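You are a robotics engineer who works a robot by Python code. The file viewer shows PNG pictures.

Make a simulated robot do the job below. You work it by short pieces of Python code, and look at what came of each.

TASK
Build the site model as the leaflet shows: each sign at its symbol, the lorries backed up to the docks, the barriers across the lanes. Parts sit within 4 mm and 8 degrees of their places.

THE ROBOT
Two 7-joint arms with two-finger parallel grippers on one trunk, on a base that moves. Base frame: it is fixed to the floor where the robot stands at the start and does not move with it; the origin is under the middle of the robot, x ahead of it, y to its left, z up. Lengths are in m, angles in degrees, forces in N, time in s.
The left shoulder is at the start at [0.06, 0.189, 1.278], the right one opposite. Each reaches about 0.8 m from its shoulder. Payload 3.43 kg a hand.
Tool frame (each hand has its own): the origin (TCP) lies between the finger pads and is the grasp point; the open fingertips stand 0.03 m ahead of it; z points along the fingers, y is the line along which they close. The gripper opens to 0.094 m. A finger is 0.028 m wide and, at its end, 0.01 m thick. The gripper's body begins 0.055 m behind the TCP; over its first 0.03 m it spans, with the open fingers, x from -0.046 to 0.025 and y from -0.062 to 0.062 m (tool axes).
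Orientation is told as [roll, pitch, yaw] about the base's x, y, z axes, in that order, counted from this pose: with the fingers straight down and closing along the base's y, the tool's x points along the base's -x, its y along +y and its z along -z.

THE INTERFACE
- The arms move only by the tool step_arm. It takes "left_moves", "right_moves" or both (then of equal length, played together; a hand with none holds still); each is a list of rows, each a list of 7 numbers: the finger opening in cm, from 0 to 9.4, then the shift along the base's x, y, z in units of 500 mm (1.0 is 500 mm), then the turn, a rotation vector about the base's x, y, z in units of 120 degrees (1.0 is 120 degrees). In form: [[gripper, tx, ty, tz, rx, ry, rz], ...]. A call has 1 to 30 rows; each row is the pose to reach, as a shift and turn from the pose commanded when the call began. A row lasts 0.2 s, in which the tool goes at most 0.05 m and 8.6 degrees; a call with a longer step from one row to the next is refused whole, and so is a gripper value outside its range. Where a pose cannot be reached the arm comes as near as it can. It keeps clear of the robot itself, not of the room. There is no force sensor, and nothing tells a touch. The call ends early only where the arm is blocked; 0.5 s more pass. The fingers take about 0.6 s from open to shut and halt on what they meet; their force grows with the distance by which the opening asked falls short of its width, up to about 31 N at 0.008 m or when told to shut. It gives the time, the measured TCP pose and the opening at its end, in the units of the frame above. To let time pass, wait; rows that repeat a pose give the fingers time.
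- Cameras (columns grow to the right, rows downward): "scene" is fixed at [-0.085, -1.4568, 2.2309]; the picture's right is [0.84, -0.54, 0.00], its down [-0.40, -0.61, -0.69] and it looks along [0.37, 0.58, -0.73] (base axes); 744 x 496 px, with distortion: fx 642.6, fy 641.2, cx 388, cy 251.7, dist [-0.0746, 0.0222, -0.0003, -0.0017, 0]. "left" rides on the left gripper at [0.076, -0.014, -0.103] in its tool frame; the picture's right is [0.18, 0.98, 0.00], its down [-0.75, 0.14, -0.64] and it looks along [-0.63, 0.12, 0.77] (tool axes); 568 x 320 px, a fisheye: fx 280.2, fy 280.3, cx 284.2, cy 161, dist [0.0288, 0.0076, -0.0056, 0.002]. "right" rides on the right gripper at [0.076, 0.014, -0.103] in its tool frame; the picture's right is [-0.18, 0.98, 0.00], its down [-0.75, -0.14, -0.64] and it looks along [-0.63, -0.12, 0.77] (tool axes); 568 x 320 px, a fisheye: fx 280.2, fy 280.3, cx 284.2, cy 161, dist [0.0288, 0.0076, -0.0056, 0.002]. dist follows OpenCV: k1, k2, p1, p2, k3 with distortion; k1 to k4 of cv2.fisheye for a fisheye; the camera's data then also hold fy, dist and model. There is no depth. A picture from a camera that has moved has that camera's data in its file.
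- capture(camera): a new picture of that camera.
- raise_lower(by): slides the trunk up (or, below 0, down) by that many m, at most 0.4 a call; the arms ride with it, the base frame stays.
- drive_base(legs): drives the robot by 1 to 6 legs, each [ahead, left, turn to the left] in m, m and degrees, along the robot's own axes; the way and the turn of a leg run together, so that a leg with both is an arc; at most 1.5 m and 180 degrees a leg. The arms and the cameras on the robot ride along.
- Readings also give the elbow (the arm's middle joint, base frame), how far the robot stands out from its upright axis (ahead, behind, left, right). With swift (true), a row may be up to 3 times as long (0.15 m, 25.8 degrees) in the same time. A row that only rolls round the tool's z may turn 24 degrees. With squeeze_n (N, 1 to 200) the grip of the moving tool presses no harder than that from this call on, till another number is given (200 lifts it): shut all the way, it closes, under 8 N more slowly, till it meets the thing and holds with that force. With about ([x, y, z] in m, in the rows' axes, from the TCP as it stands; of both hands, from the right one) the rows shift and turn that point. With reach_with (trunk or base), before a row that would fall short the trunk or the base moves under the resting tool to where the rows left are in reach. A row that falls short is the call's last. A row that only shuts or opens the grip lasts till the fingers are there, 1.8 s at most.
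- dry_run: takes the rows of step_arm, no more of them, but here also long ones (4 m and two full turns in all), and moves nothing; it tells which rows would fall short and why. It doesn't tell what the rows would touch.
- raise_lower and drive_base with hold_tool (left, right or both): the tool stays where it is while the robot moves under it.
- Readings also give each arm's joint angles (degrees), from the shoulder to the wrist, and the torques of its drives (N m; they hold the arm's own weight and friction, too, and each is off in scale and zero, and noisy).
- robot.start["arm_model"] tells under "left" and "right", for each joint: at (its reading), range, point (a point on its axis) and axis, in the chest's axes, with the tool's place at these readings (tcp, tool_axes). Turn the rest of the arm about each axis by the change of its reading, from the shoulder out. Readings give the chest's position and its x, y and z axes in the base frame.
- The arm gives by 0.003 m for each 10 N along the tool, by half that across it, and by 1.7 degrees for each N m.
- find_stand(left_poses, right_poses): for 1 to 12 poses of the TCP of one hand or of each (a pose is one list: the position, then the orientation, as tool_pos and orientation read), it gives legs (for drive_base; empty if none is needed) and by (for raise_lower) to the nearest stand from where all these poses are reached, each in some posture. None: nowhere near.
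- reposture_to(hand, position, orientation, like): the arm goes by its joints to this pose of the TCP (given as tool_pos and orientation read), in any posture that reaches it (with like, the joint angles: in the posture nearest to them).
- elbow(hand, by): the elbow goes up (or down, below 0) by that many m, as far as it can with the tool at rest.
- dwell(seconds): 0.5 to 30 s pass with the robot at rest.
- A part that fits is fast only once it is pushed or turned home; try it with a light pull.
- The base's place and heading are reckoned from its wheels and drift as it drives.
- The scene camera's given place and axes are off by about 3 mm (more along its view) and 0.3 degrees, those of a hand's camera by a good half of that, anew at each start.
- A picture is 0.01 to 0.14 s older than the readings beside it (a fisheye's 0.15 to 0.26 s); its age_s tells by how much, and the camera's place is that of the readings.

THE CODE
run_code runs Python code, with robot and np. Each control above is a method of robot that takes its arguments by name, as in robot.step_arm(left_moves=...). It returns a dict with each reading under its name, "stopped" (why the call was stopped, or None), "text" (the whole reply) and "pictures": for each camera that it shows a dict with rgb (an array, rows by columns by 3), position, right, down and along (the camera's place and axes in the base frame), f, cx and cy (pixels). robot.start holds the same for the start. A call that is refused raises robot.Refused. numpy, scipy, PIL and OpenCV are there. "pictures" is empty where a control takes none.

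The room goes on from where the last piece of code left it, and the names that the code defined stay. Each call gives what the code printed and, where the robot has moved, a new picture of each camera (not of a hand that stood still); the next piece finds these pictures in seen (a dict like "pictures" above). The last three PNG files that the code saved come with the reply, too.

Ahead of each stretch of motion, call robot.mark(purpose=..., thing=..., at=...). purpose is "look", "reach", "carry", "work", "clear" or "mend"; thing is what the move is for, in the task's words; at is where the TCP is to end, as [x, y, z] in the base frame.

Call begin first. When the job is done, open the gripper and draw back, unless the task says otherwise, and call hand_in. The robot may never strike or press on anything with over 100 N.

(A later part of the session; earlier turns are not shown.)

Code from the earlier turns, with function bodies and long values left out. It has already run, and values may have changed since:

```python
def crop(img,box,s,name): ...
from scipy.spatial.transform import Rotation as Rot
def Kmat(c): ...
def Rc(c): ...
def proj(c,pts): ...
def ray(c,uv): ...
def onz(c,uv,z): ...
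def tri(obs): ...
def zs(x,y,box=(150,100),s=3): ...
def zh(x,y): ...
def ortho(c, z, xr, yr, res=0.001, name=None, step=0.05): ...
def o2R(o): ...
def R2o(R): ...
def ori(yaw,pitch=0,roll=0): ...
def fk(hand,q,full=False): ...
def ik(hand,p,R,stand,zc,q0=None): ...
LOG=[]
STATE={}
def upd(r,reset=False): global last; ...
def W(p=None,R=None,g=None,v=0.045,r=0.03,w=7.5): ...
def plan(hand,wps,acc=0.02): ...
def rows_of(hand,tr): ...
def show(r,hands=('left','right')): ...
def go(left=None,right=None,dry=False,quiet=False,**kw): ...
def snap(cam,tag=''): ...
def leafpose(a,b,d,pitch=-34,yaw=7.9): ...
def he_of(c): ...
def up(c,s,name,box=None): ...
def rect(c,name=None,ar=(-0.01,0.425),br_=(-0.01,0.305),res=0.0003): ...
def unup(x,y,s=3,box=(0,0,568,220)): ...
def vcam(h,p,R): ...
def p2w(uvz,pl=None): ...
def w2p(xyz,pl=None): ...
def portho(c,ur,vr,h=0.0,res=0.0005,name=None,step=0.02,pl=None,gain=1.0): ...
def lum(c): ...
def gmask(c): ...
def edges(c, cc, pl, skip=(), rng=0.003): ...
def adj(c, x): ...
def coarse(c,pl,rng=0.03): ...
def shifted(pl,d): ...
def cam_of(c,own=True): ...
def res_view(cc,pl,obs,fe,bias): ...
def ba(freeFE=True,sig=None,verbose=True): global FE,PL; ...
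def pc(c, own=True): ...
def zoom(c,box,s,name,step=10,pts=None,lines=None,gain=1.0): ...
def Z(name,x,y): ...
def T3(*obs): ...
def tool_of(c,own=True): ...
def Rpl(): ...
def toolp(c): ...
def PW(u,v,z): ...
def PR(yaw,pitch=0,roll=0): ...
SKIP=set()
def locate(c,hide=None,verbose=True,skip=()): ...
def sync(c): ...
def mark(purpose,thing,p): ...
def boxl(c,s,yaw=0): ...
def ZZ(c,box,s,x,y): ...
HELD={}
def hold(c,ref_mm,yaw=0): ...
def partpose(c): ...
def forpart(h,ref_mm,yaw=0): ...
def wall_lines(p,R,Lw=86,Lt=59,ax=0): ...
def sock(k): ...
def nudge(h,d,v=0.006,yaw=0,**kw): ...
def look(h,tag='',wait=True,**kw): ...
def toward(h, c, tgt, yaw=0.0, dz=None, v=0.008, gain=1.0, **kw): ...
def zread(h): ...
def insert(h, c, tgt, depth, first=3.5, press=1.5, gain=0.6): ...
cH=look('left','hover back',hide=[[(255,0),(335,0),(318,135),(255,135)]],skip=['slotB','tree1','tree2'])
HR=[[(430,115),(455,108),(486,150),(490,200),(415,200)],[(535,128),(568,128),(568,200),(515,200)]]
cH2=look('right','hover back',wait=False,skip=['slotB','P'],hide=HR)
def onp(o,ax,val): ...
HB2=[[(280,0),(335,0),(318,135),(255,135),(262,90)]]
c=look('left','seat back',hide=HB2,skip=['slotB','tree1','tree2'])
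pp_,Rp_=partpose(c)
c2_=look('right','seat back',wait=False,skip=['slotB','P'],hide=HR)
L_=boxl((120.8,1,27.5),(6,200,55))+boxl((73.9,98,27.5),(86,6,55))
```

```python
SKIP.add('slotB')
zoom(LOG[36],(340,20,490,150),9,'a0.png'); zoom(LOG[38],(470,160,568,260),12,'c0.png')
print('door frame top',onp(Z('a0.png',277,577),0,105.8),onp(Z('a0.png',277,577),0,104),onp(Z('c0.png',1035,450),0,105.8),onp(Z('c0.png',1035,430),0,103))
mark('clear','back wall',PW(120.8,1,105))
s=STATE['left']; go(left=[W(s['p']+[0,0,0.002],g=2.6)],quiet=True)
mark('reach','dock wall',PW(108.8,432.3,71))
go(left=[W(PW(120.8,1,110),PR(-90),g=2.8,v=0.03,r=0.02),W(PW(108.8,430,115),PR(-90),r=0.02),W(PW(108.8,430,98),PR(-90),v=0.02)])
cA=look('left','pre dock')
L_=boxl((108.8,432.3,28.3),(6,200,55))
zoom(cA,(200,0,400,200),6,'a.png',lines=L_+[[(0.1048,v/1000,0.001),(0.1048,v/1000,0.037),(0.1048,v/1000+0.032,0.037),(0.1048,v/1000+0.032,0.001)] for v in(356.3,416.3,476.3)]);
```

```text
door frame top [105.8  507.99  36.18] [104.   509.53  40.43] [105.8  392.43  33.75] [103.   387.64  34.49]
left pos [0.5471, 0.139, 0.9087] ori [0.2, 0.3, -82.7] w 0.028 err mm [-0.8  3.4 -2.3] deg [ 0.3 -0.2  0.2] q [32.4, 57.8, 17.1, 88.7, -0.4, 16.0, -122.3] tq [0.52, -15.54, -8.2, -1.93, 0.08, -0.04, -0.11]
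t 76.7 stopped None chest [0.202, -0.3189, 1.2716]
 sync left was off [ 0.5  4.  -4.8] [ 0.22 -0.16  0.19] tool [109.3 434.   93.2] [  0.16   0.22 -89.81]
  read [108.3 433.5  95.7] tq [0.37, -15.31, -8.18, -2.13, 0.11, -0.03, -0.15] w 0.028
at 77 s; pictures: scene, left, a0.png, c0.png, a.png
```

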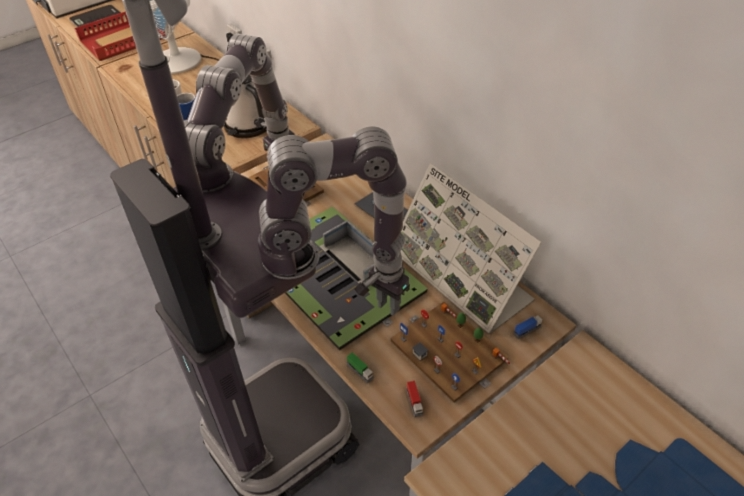

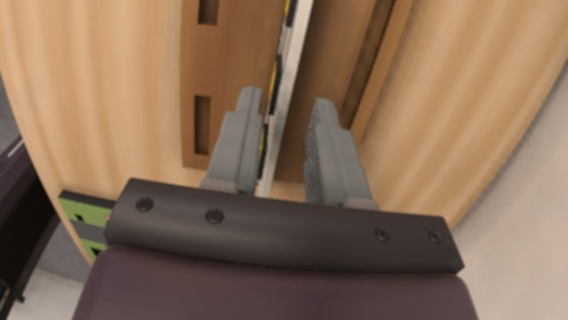

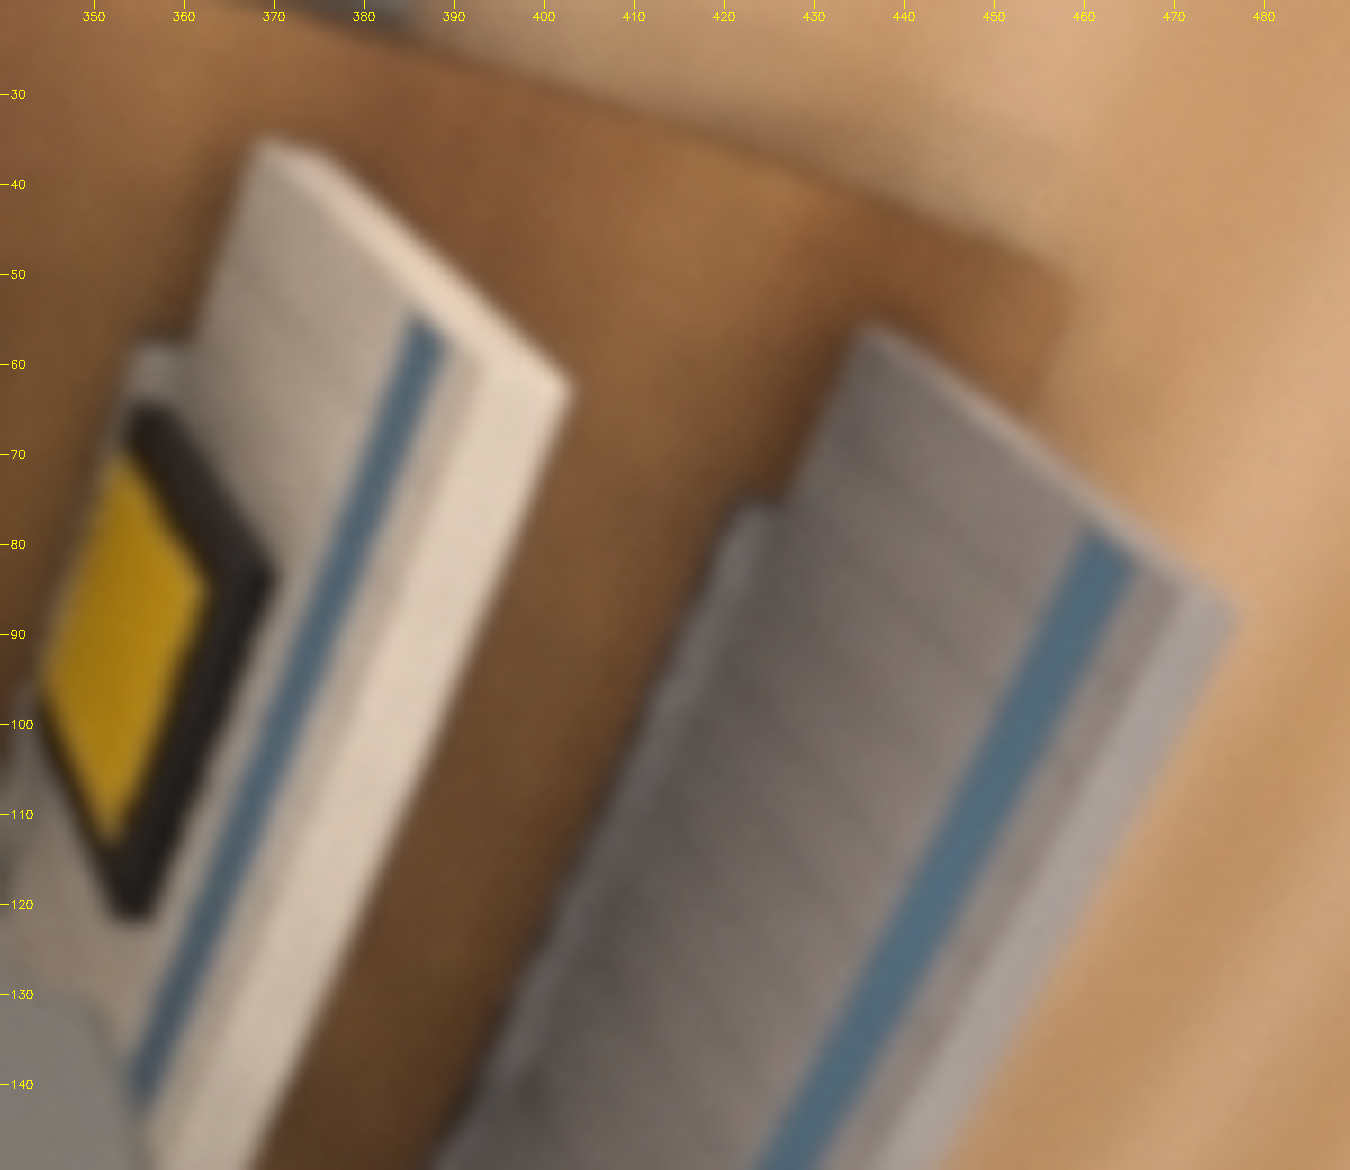

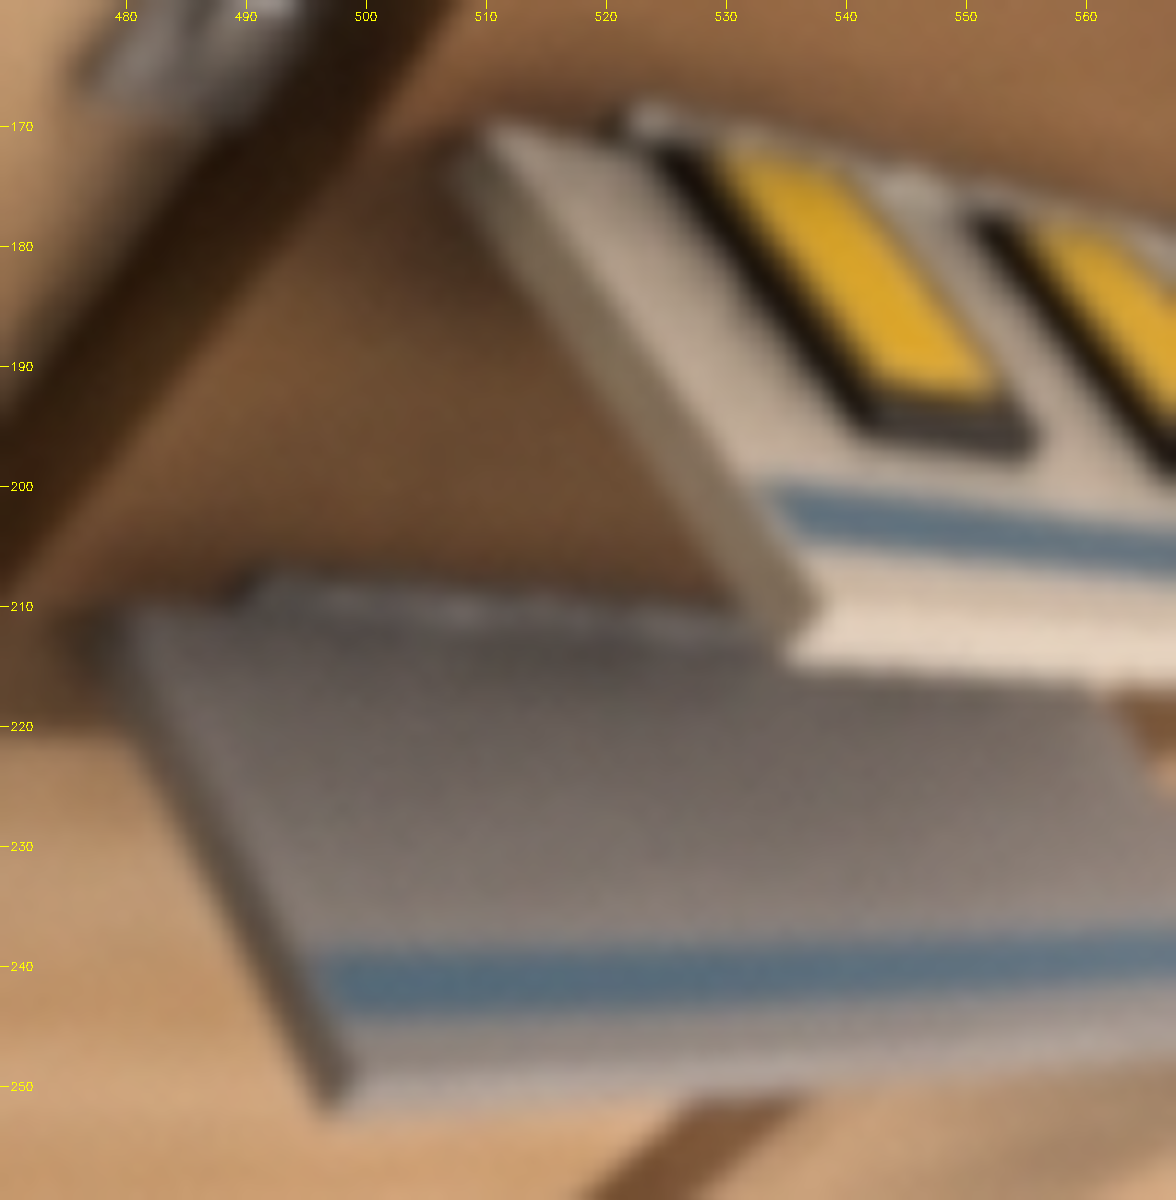

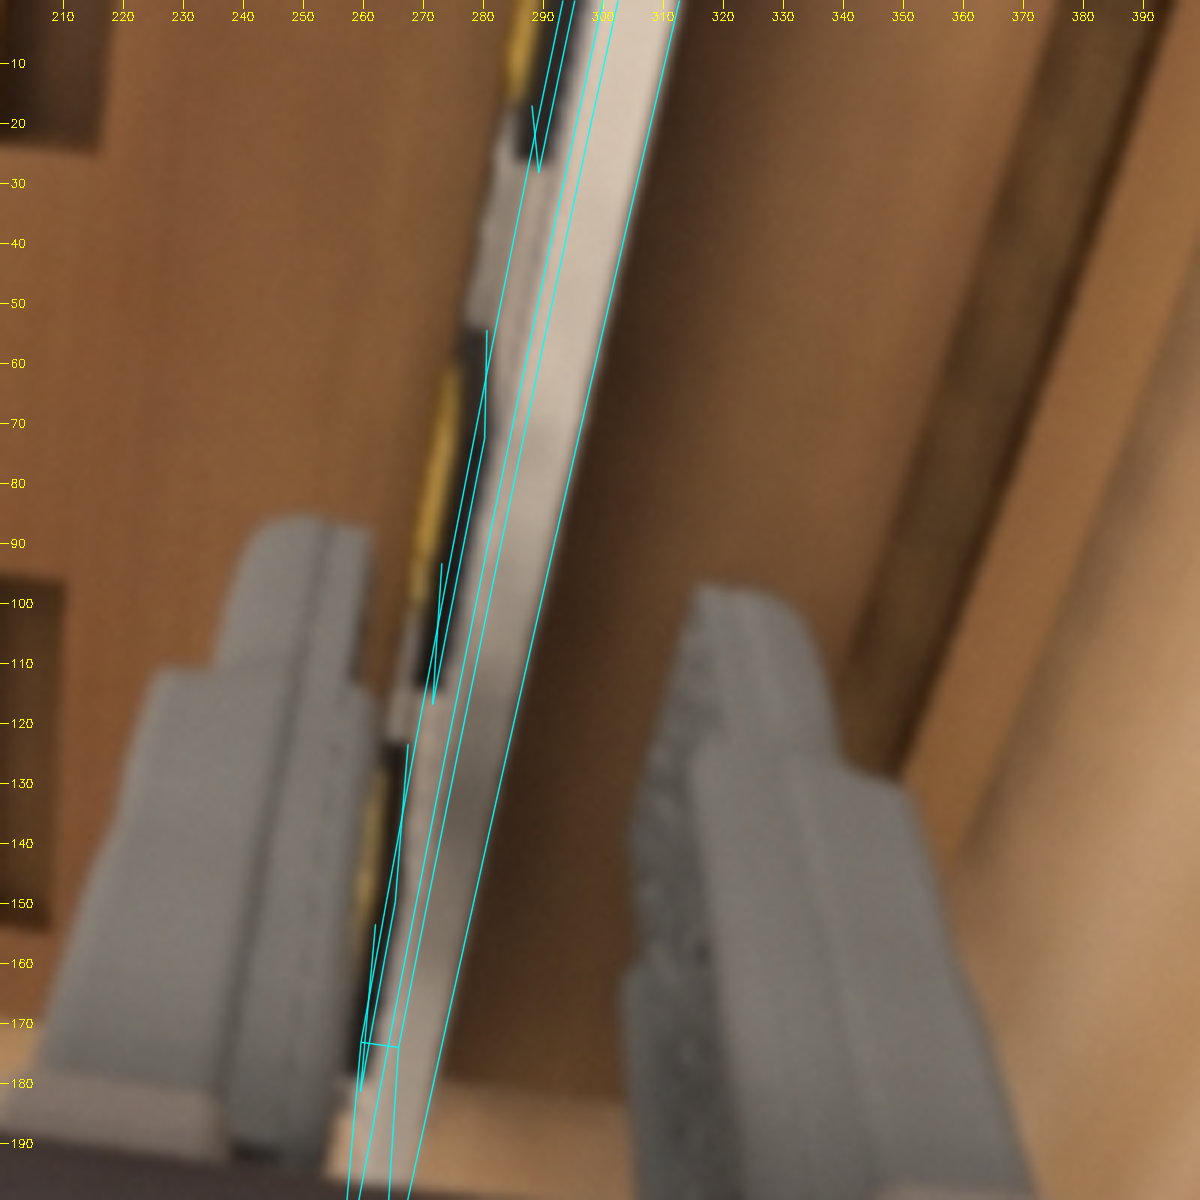

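```python
go(left=[W(PW(108.9,432.3,68),PR(-90),g=2.2,v=0.02)],quiet=True)
go(left=[W(g=0.0)],quiet=True)
cG=snap('left','grip dock'); print(last['left_width'],toolp(cG)[0]*1000,R2o(toolp(cG)[1]),w2p(last['left_tool_pos'])*1000)
assert 0.007<last['left_width']<0.012
mark('carry','dock wall',PW(27.2,1,68))
go(left=[W(PW(109,432.3,115),PR(-90),v=0.02,r=0.02),W(PW(16,250,125),r=0.05),W(PW(14,3,125),r=0.02),W(PW(16,3,90),v=0.015)])
HF=[[(280,0),(335,0),(318,135),(255,135),(262,90)]]
cH=look('left','hover dock',hide=HF,skip=['tree1','tree2']); 
HR2=[[(430,115),(455,108),(568,122),(568,200),(415,200)]]
cH2=look('right','hover dock',wait=False,skip=['slotF','P'],hide=HR2)
HELD['left']=dict(t=np.array([0,-0.0003,0.078]),R=ori(-90).T)
pp_,Rp_=partpose(cH)
zoom(cH,(240,0,340,120),10,'a.png',gain=1.5,lines=wall_lines(pp_,Rp_,200,159,1)+sock('slotF')); zoom(cH2,(440,90,568,180),12,'b.png',gain=1.5,lines=wall_lines(pp_,Rp_,200,159,1)+sock('slotF'));
```

```text
0.0051 [107.2699 430.8602  69.131 ] [ -0.1211   0.0778 -89.8355] [[108.1028 429.9592  69.8635]]
Traceback (most recent call last):
  File "code52", line 5, in <module>
    assert 0.007<last['left_width']<0.012
           ^^^^^^^^^^^^^^^^^^^^^^^^^^^^^^
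AssertionError
at 79 s; pictures: scene, left
```

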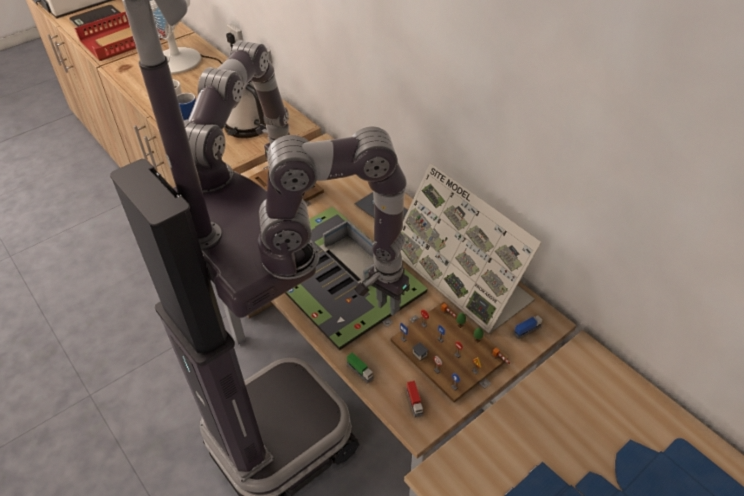

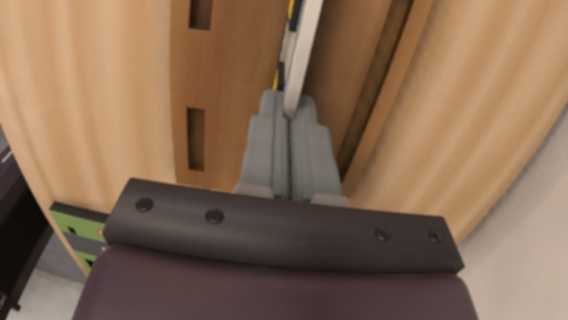

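```python
cG=look('left','grip dock')
zoom(cG,(230,40,350,200),7,'a.png',gain=1.2);
```

```text
sync left was off [-1.7 -1.4  1.1] [0.08 0.13 0.16] tool [107.2 430.9  69.1] [ -0.13   0.08 -89.84]
  read [108.1 430.   69.9] tq [0.15, -15.54, -7.88, -2.13, 0.07, -0.01, -0.15] w 0.0051
at 79 s; pictures: scene, a.png
```

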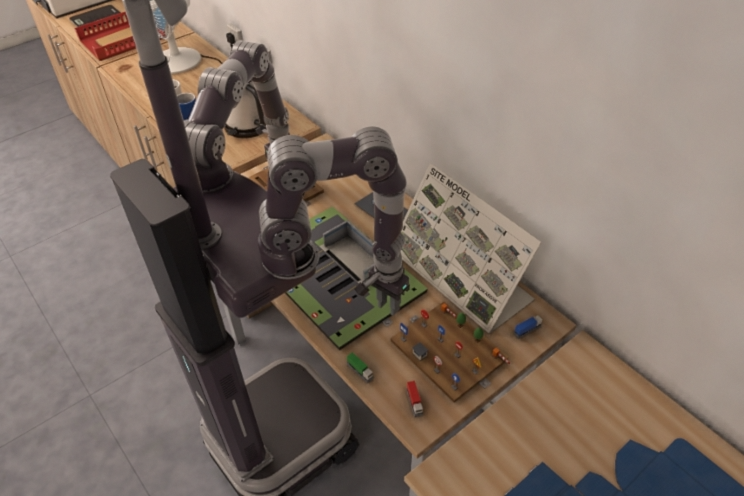

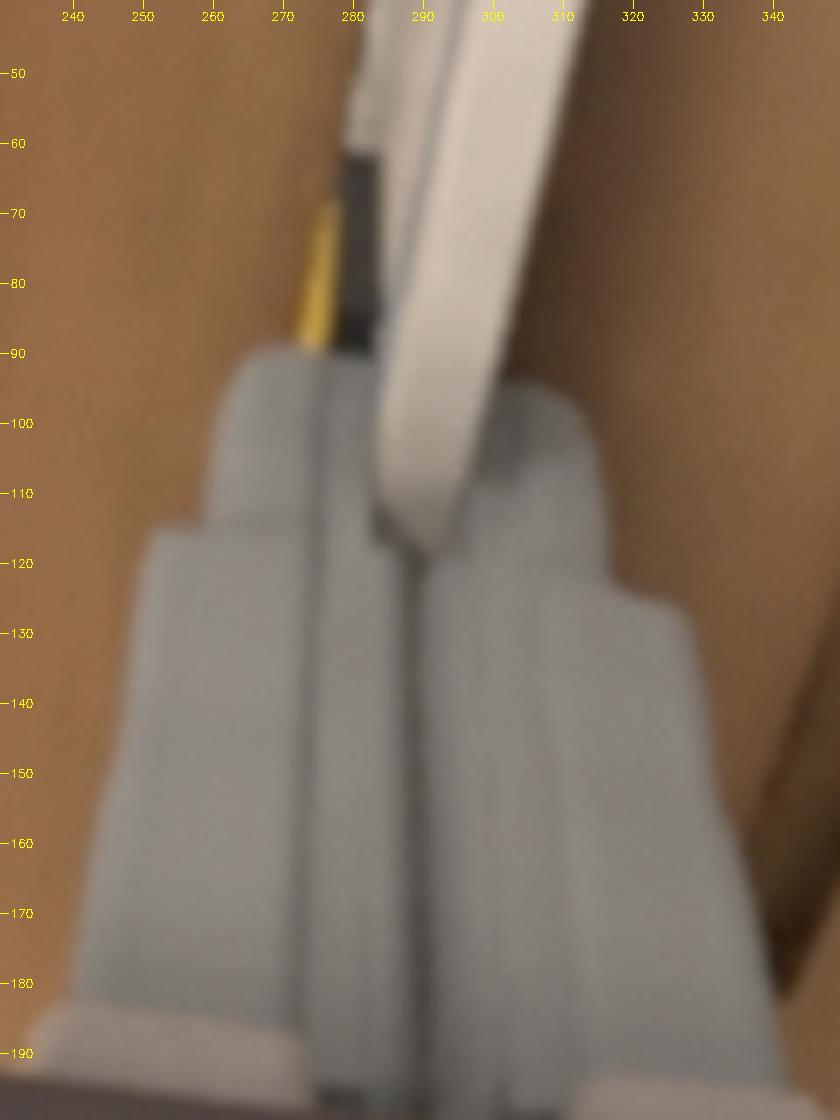

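```python
mark('carry','dock wall',PW(27.2,1,68))
go(left=[W(PW(108,431,112),PR(-90),v=0.02)],quiet=True)
c=snap('left','lift dock')
d=np.abs(c['rgb'][45:100,290:303].astype(float)-cG['rgb'][45:100,290:303]).mean(); print(d,last['left_width'])
assert d<25 and last['left_width']>0.004
go(left=[W(PW(16,250,125),r=0.06),W(PW(14,3,122),r=0.02),W(PW(16,3,90),v=0.015)])
HF=[[(280,0),(335,0),(318,135),(255,135),(262,90)]]
cH=look('left','hover dock',hide=HF,skip=['tree1','tree2']); 
HR2=[[(430,115),(455,108),(568,122),(568,200),(415,200)]]
cH2=look('right','hover dock',wait=False,skip=['slotF','P'],hide=HR2)
HELD['left']=dict(t=np.array([0,-0.0003,0.078]),R=ori(-90).T)
pp_,Rp_=partpose(cH)
zoom(cH,(240,0,340,120),10,'a.png',gain=1.5,lines=wall_lines(pp_,Rp_,200,159,1)+sock('slotF')); zoom(cH2,(440,90,568,180),12,'b.png',gain=1.5,lines=wall_lines(pp_,Rp_,200,159,1)+sock('slotF'));
```

```text
5.944055944055944 0.0051
left pos [0.509, -0.3023, 0.9034] ori [0.2, -0.1, -83.3] w 0.0051 err mm [ 0.4 -2.7  0.4] deg [-0.1 -0.2 -0.4] q [-40.6, 49.3, 27.0, 102.1, -1.7, 1.3, -48.6] tq [0.13, -12.99, -7.23, -1.32, 0.09, 0.04, -0.09]
t 84.1 stopped None chest [0.202, -0.3205, 1.2701]
 locate 55 21 ['arrow', 'bay2', 'bay3', 'noentry', 'tri'] rms 0.11 [-0.8  1.   1.3] [-0.04  0.01 -0.05]
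 sync left was off [ 0.5 -2.8  0.2] [-0.26 -0.24 -0.34] tool [16.5  0.2 90.2] [  0.24  -0.26 -90.34]
  read [16.1  0.2 90.5] tq [0.21, -12.82, -7.15, -1.47, 0.14, 0.06, -0.07] w 0.0051
 locate 56 24 ['bay1', 'bay2', 'bay3', 'stop', 'tri'] rms 0.04 [-0.4  0.6 -0.4] [-0.03  0.    0.01]
 sync right was off [0.2 0.  0.2] [-0.01  0.07 -0.03] tool [ -28.5 -278.4  139.1] [-0.28  0.09 12.83]
  read [ -27.6 -277.7  139.1] tq [0.3, -6.77, -5.46, -0.79, -0.24, 0.17, -0.15] w 0.0301
 part at [16.5  -0.16 12.2 ] [-0.26 -0.24 -0.34]
at 85 s; pictures: scene, left, a.png, b.png
```

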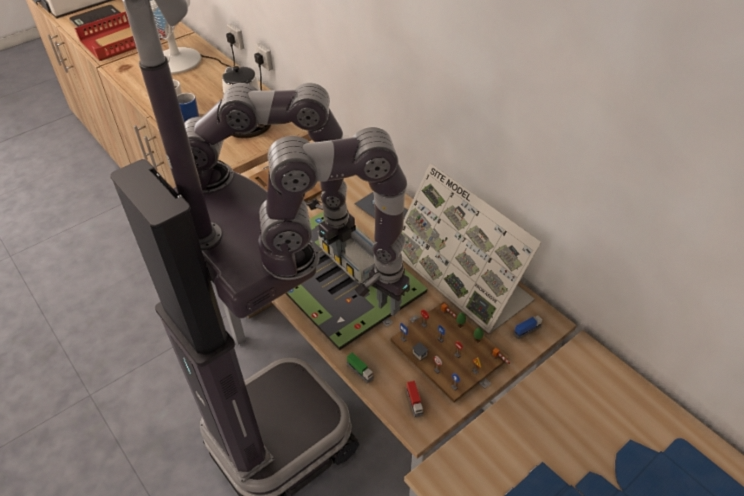

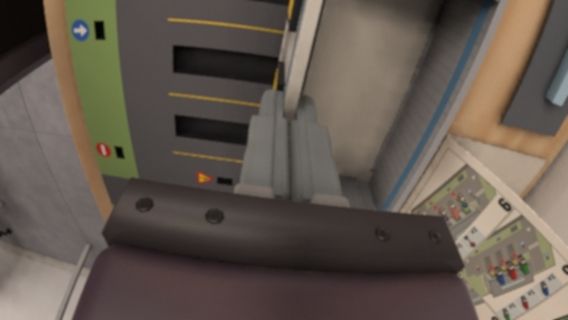

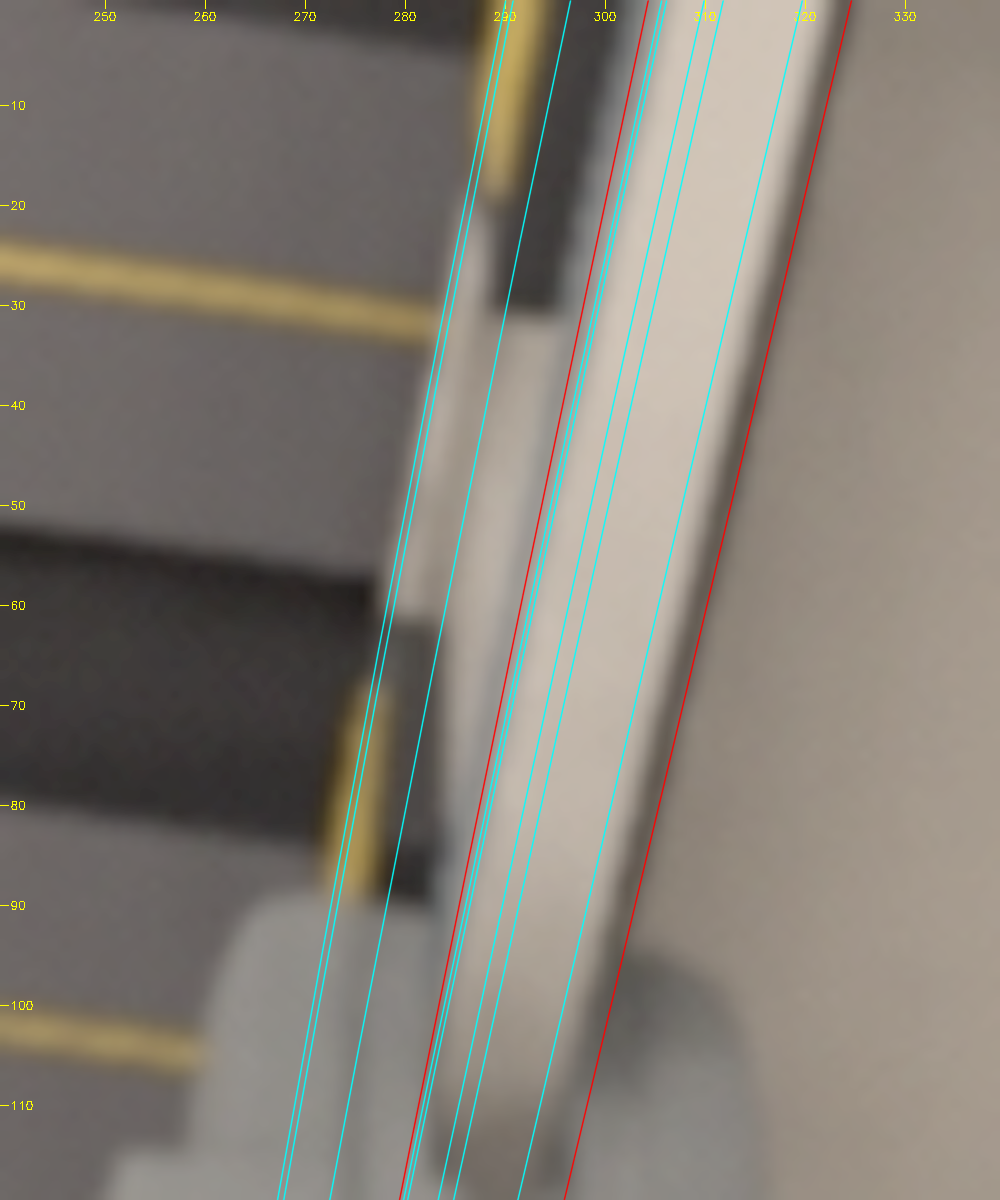

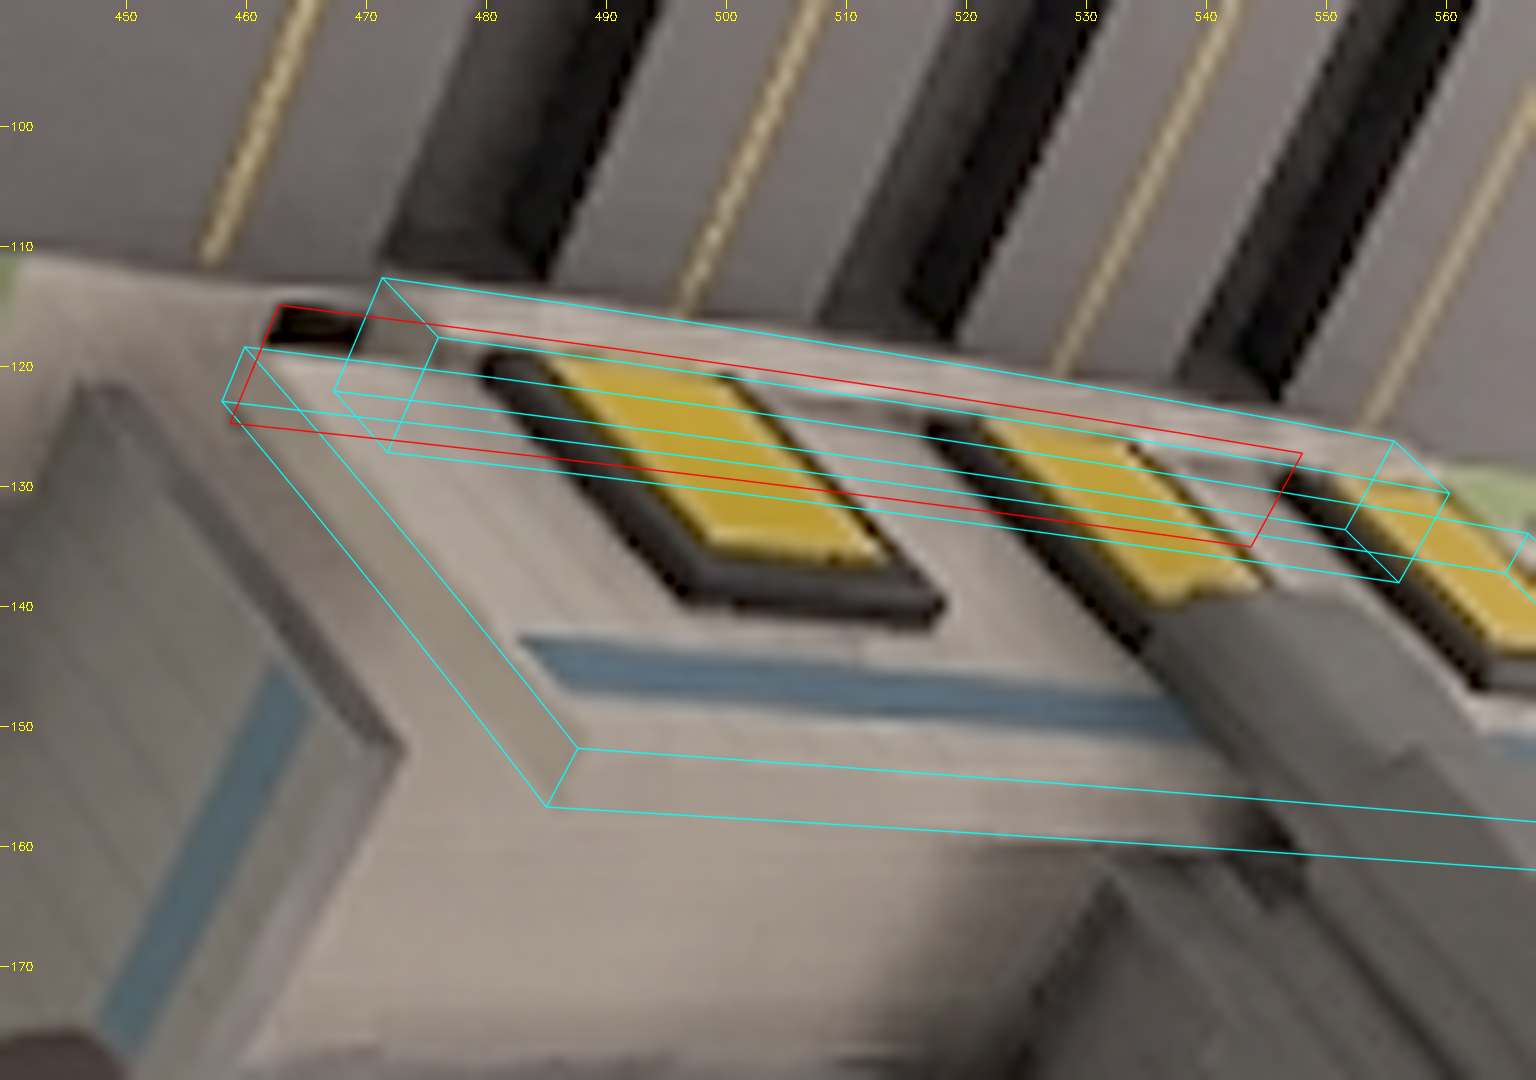

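```python
hold(cH,(16.5,0.3,12.2),-0.34)
toward('left',cH,(27.0,1.0,3.0))
c=look('left','near dock',hide=HF,skip=['slotF','tree1','tree2']); pp_,Rp_=partpose(c)
c2_=look('right','near dock',wait=False,skip=['slotF','P'],hide=HR2)
zoom(c,(240,0,340,120),10,'a.png',gain=1.5,lines=wall_lines(pp_,Rp_,200,159,1)[:1]+sock('slotF')); zoom(c2_,(440,100,568,160),12,'b.png',gain=1.3,lines=wall_lines(pp_,Rp_,200,159,1)[:1]+sock('slotF'));
```

```text
held at [ 0.5 -0.3 78. ] [ 0.24  0.26 -0.34]
 move [10.5  0.7 -9.2] 0.34
 locate 57 23 ['arrow', 'bay2', 'bay3', 'noentry'] rms 0.10 [-0.5  1.1  1. ] [-0.04  0.01 -0.01]
 sync left was off [0.3 1.2 0.5] [0.07 0.07 0.13] tool [27.3  2.1 81.5] [  0.17  -0.19 -89.87]
  read [25.7  1.9 81.8] tq [0.29, -13.79, -6.82, -1.37, 0.04, -0.08, -0.03] w 0.0051
 part at [27.19  2.26  3.52] [0.07 0.07 0.13]
 locate 58 24 ['bay1', 'bay2', 'bay3', 'stop', 'tri'] rms 0.06 [-0.2  0.4 -0.4] [-0.02  0.01  0.02]
 sync right was off [ 0.  -0.  -0.2] [ 0.01  0.01 -0.  ] tool [ -28.5 -278.5  139. ] [-0.27  0.1  12.82]
  read [ -27.5 -277.8  139. ] tq [-0.03, -7.06, -5.05, -0.47, -0.28, 0.18, -0.17] w 0.0301
at 87 s; pictures: scene, left, a.png, b.png
```

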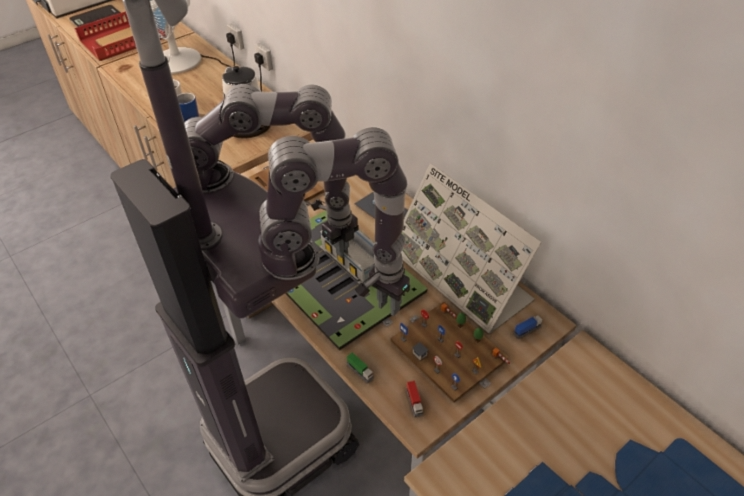

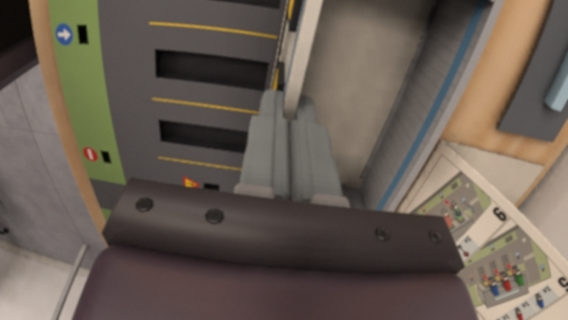

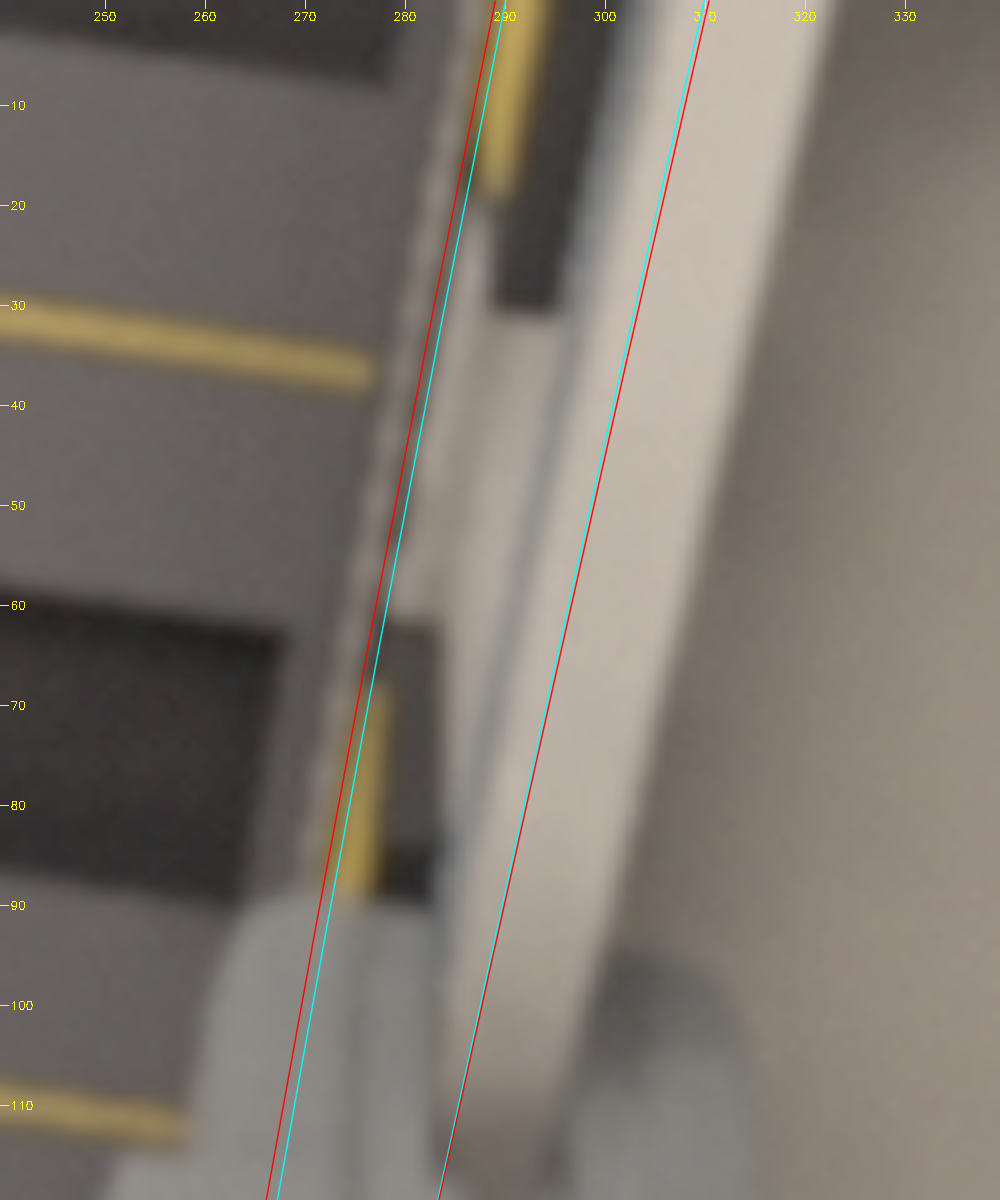

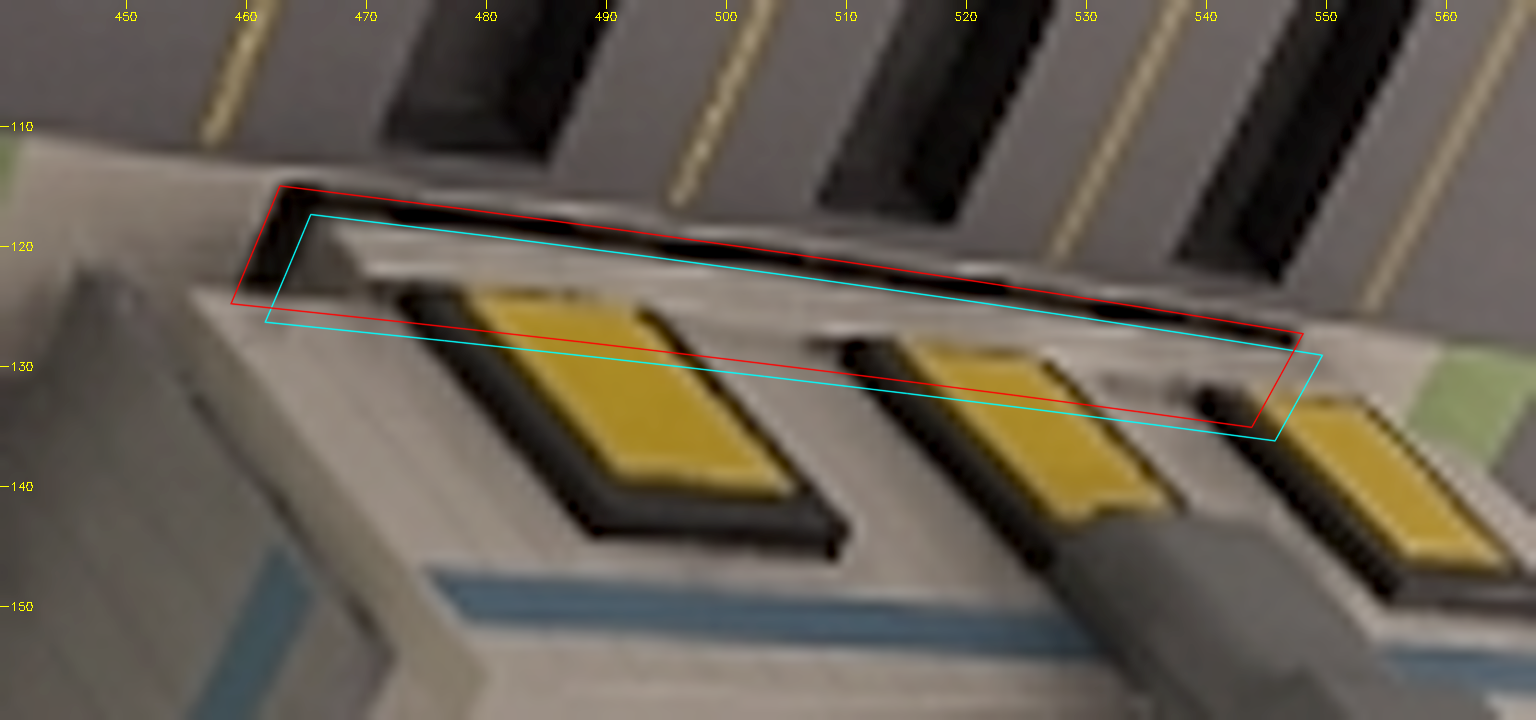

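```python
ok=insert('left',c,(27.4,0.9),10,gain=1.0)
c=look('left','seat dock',hide=HF,skip=['slotF','tree1','tree2']); pp_,Rp_=partpose(c)
c2_=look('right','seat dock',wait=False,skip=['slotF','P'],hide=HR2)
zoom(c2_,(440,100,568,170),12,'b.png',gain=1.3,lines=boxl((27.2,1,27.5),(6,200,55)));
```

```text
went -3.5 of -7.0 [1.5, -10.74, -4.82, -1.05, 0.19, -0.23, -0.01]
 NOT IN
 locate 59 23 ['arrow', 'bay2', 'bay3', 'noentry'] rms 0.11 [-0.  -0.2  0.5] [0.   0.04 0.01]
 sync left was off [0.2 0.6 3.7] [ 0.41  0.28 -0.12] tool [27.7  1.3 78.2] [ -0.11   0.23 -89.99]
  read [28.   1.8 78.2] tq [1.27, -10.56, -4.85, -1.46, 0.07, -0.26, 0.07] w 0.0051
 part at [27.23  2.1   0.19] [0.48 0.35 0.01]
 locate 60 24 ['bay1', 'bay2', 'bay3', 'stop', 'tri'] rms 0.06 [-1.2  0.2  0.2] [-0.   -0.08  0.02]
 sync right was off [-0.8 -0.   0.1] [-0.01 -0.14  0.01] tool [ -29.3 -278.5  139.1] [-0.31 -0.03 12.83]
  read [ -28.1 -278.3  138.2] tq [0.07, -6.94, -5.35, 0.0, -0.25, 0.18, -0.2] w 0.0301
at 88 s; pictures: scene, left, b.png
```

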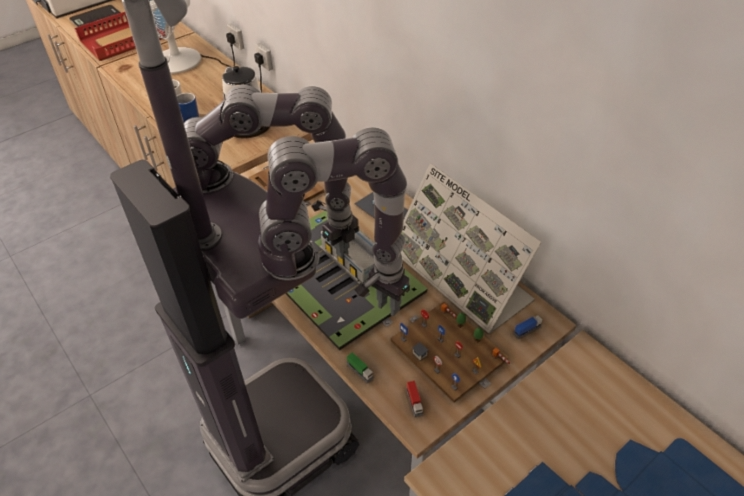

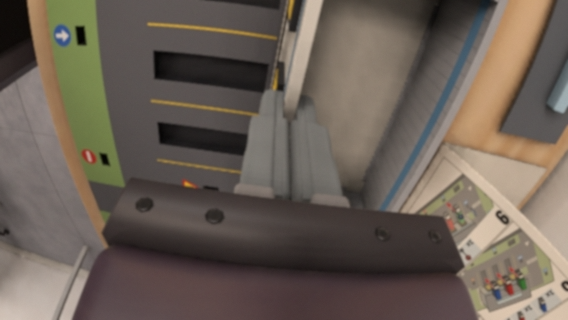

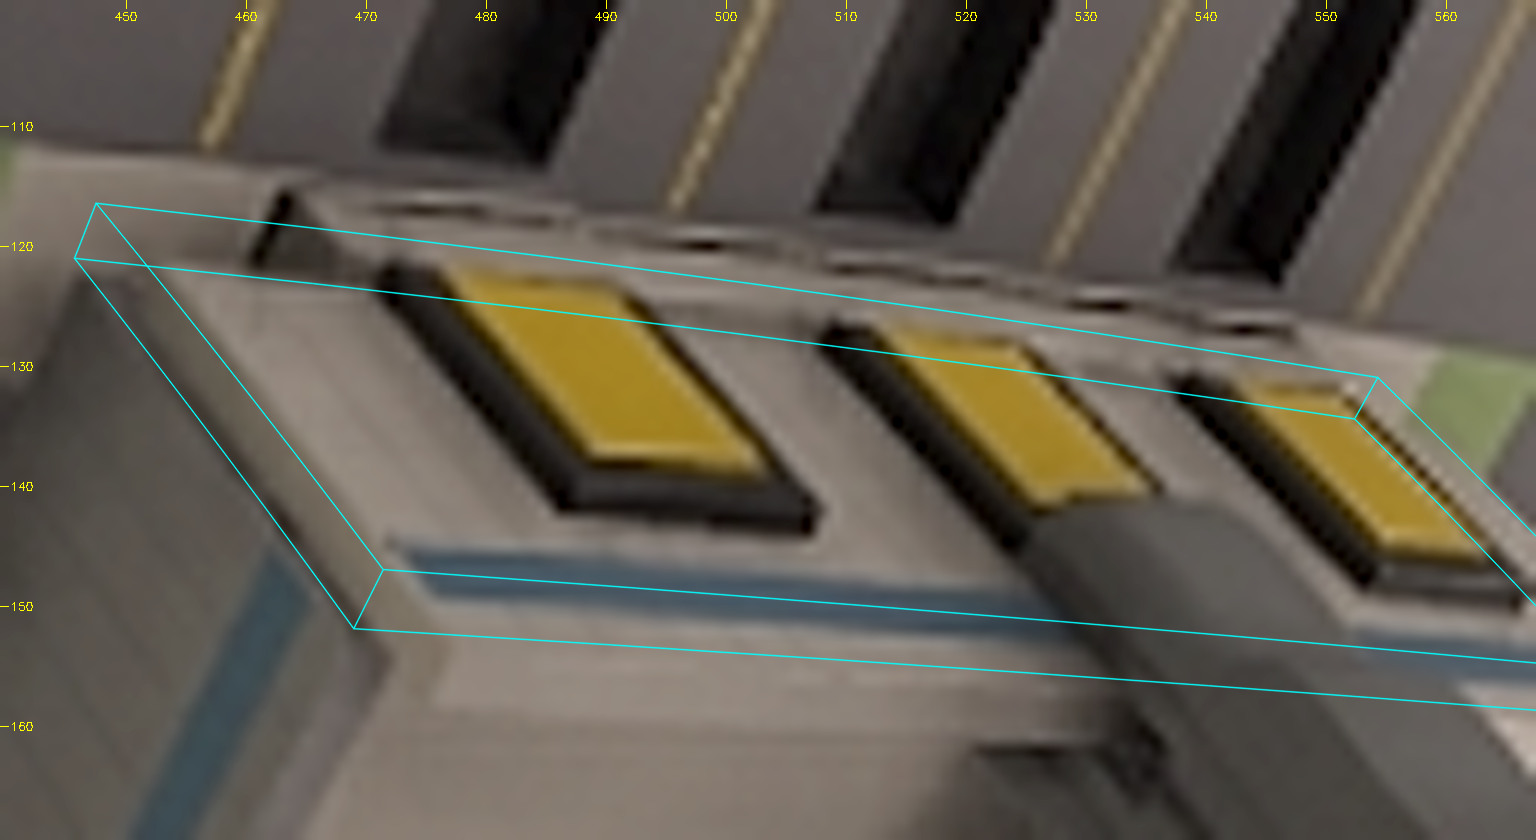

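```python
mark('mend','dock wall',PW(27.2,1,68))
nudge('left',(0,-1.0,2.9),quiet=True)
c=look('left','fix dock',hide=HF,skip=['slotF','tree1','tree2']); pp_,Rp_=partpose(c)
```

```text
locate 61 23 ['arrow', 'bay2', 'bay3', 'noentry'] rms 0.11 [-1.2  0.7  0.8] [-0.   -0.01  0.06]
 sync left was off [-0.1  1.3 -3. ] [-0.19 -0.07  0.11] tool [27.6  1.7 78.1] [ -0.04   0.03 -89.88]
  read [28.   2.  78.4] tq [0.38, -13.17, -6.22, -1.25, 0.0, -0.24, -0.03] w 0.0051
 part at [27.26  2.17  0.11] [0.29 0.27 0.12]
at 89 s; pictures: scene
```

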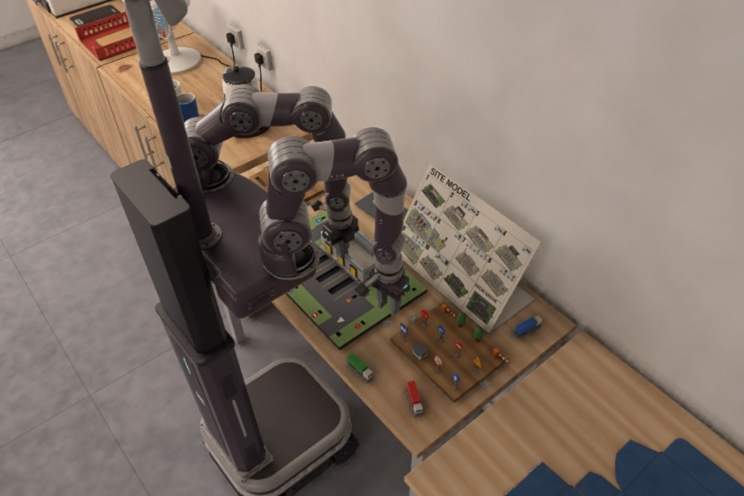

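```python
nudge('left',(0,-1.1,0.0),quiet=True)
c=look('left','fix dock',hide=HF,skip=['slotF','tree1','tree2']); pp_,Rp_=partpose(c)
c2_=look('right','fix dock',wait=False,skip=['slotF','P'],hide=HR2)
zoom(c2_,(440,100,568,170),12,'b.png',gain=1.3);
```

```text
locate 62 23 ['arrow', 'bay2', 'bay3', 'noentry'] rms 0.10 [0.9 0.4 2. ] [-0.07  0.06  0.05]
 sync left was off [-0.7 -1.2 -0.6] [-0.17 -0.21 -0.01] tool [26.9 -0.7 77.5] [  0.17  -0.14 -89.89]
  read [27.3 -1.6 78.5] tq [0.25, -13.25, -7.64, -1.65, 0.19, -0.07, -0.1] w 0.0051
 part at [26.83 -0.39 -0.47] [0.12 0.07 0.12]
 locate 63 24 ['bay1', 'bay2', 'bay3', 'stop', 'tri'] rms 0.05 [-0.5  0.1 -1.7] [0.01 0.04 0.06]
 sync right was off [0.8 0.3 0. ] [-0.    0.09  0.02] tool [ -28.6 -278.3  139.1] [-0.29  0.05 12.85]
  read [ -28.6 -277.4  138.7] tq [0.21, -6.5, -5.56, -0.93, -0.32, 0.15, -0.13] w 0.0301
at 90 s; pictures: scene, b.png
```

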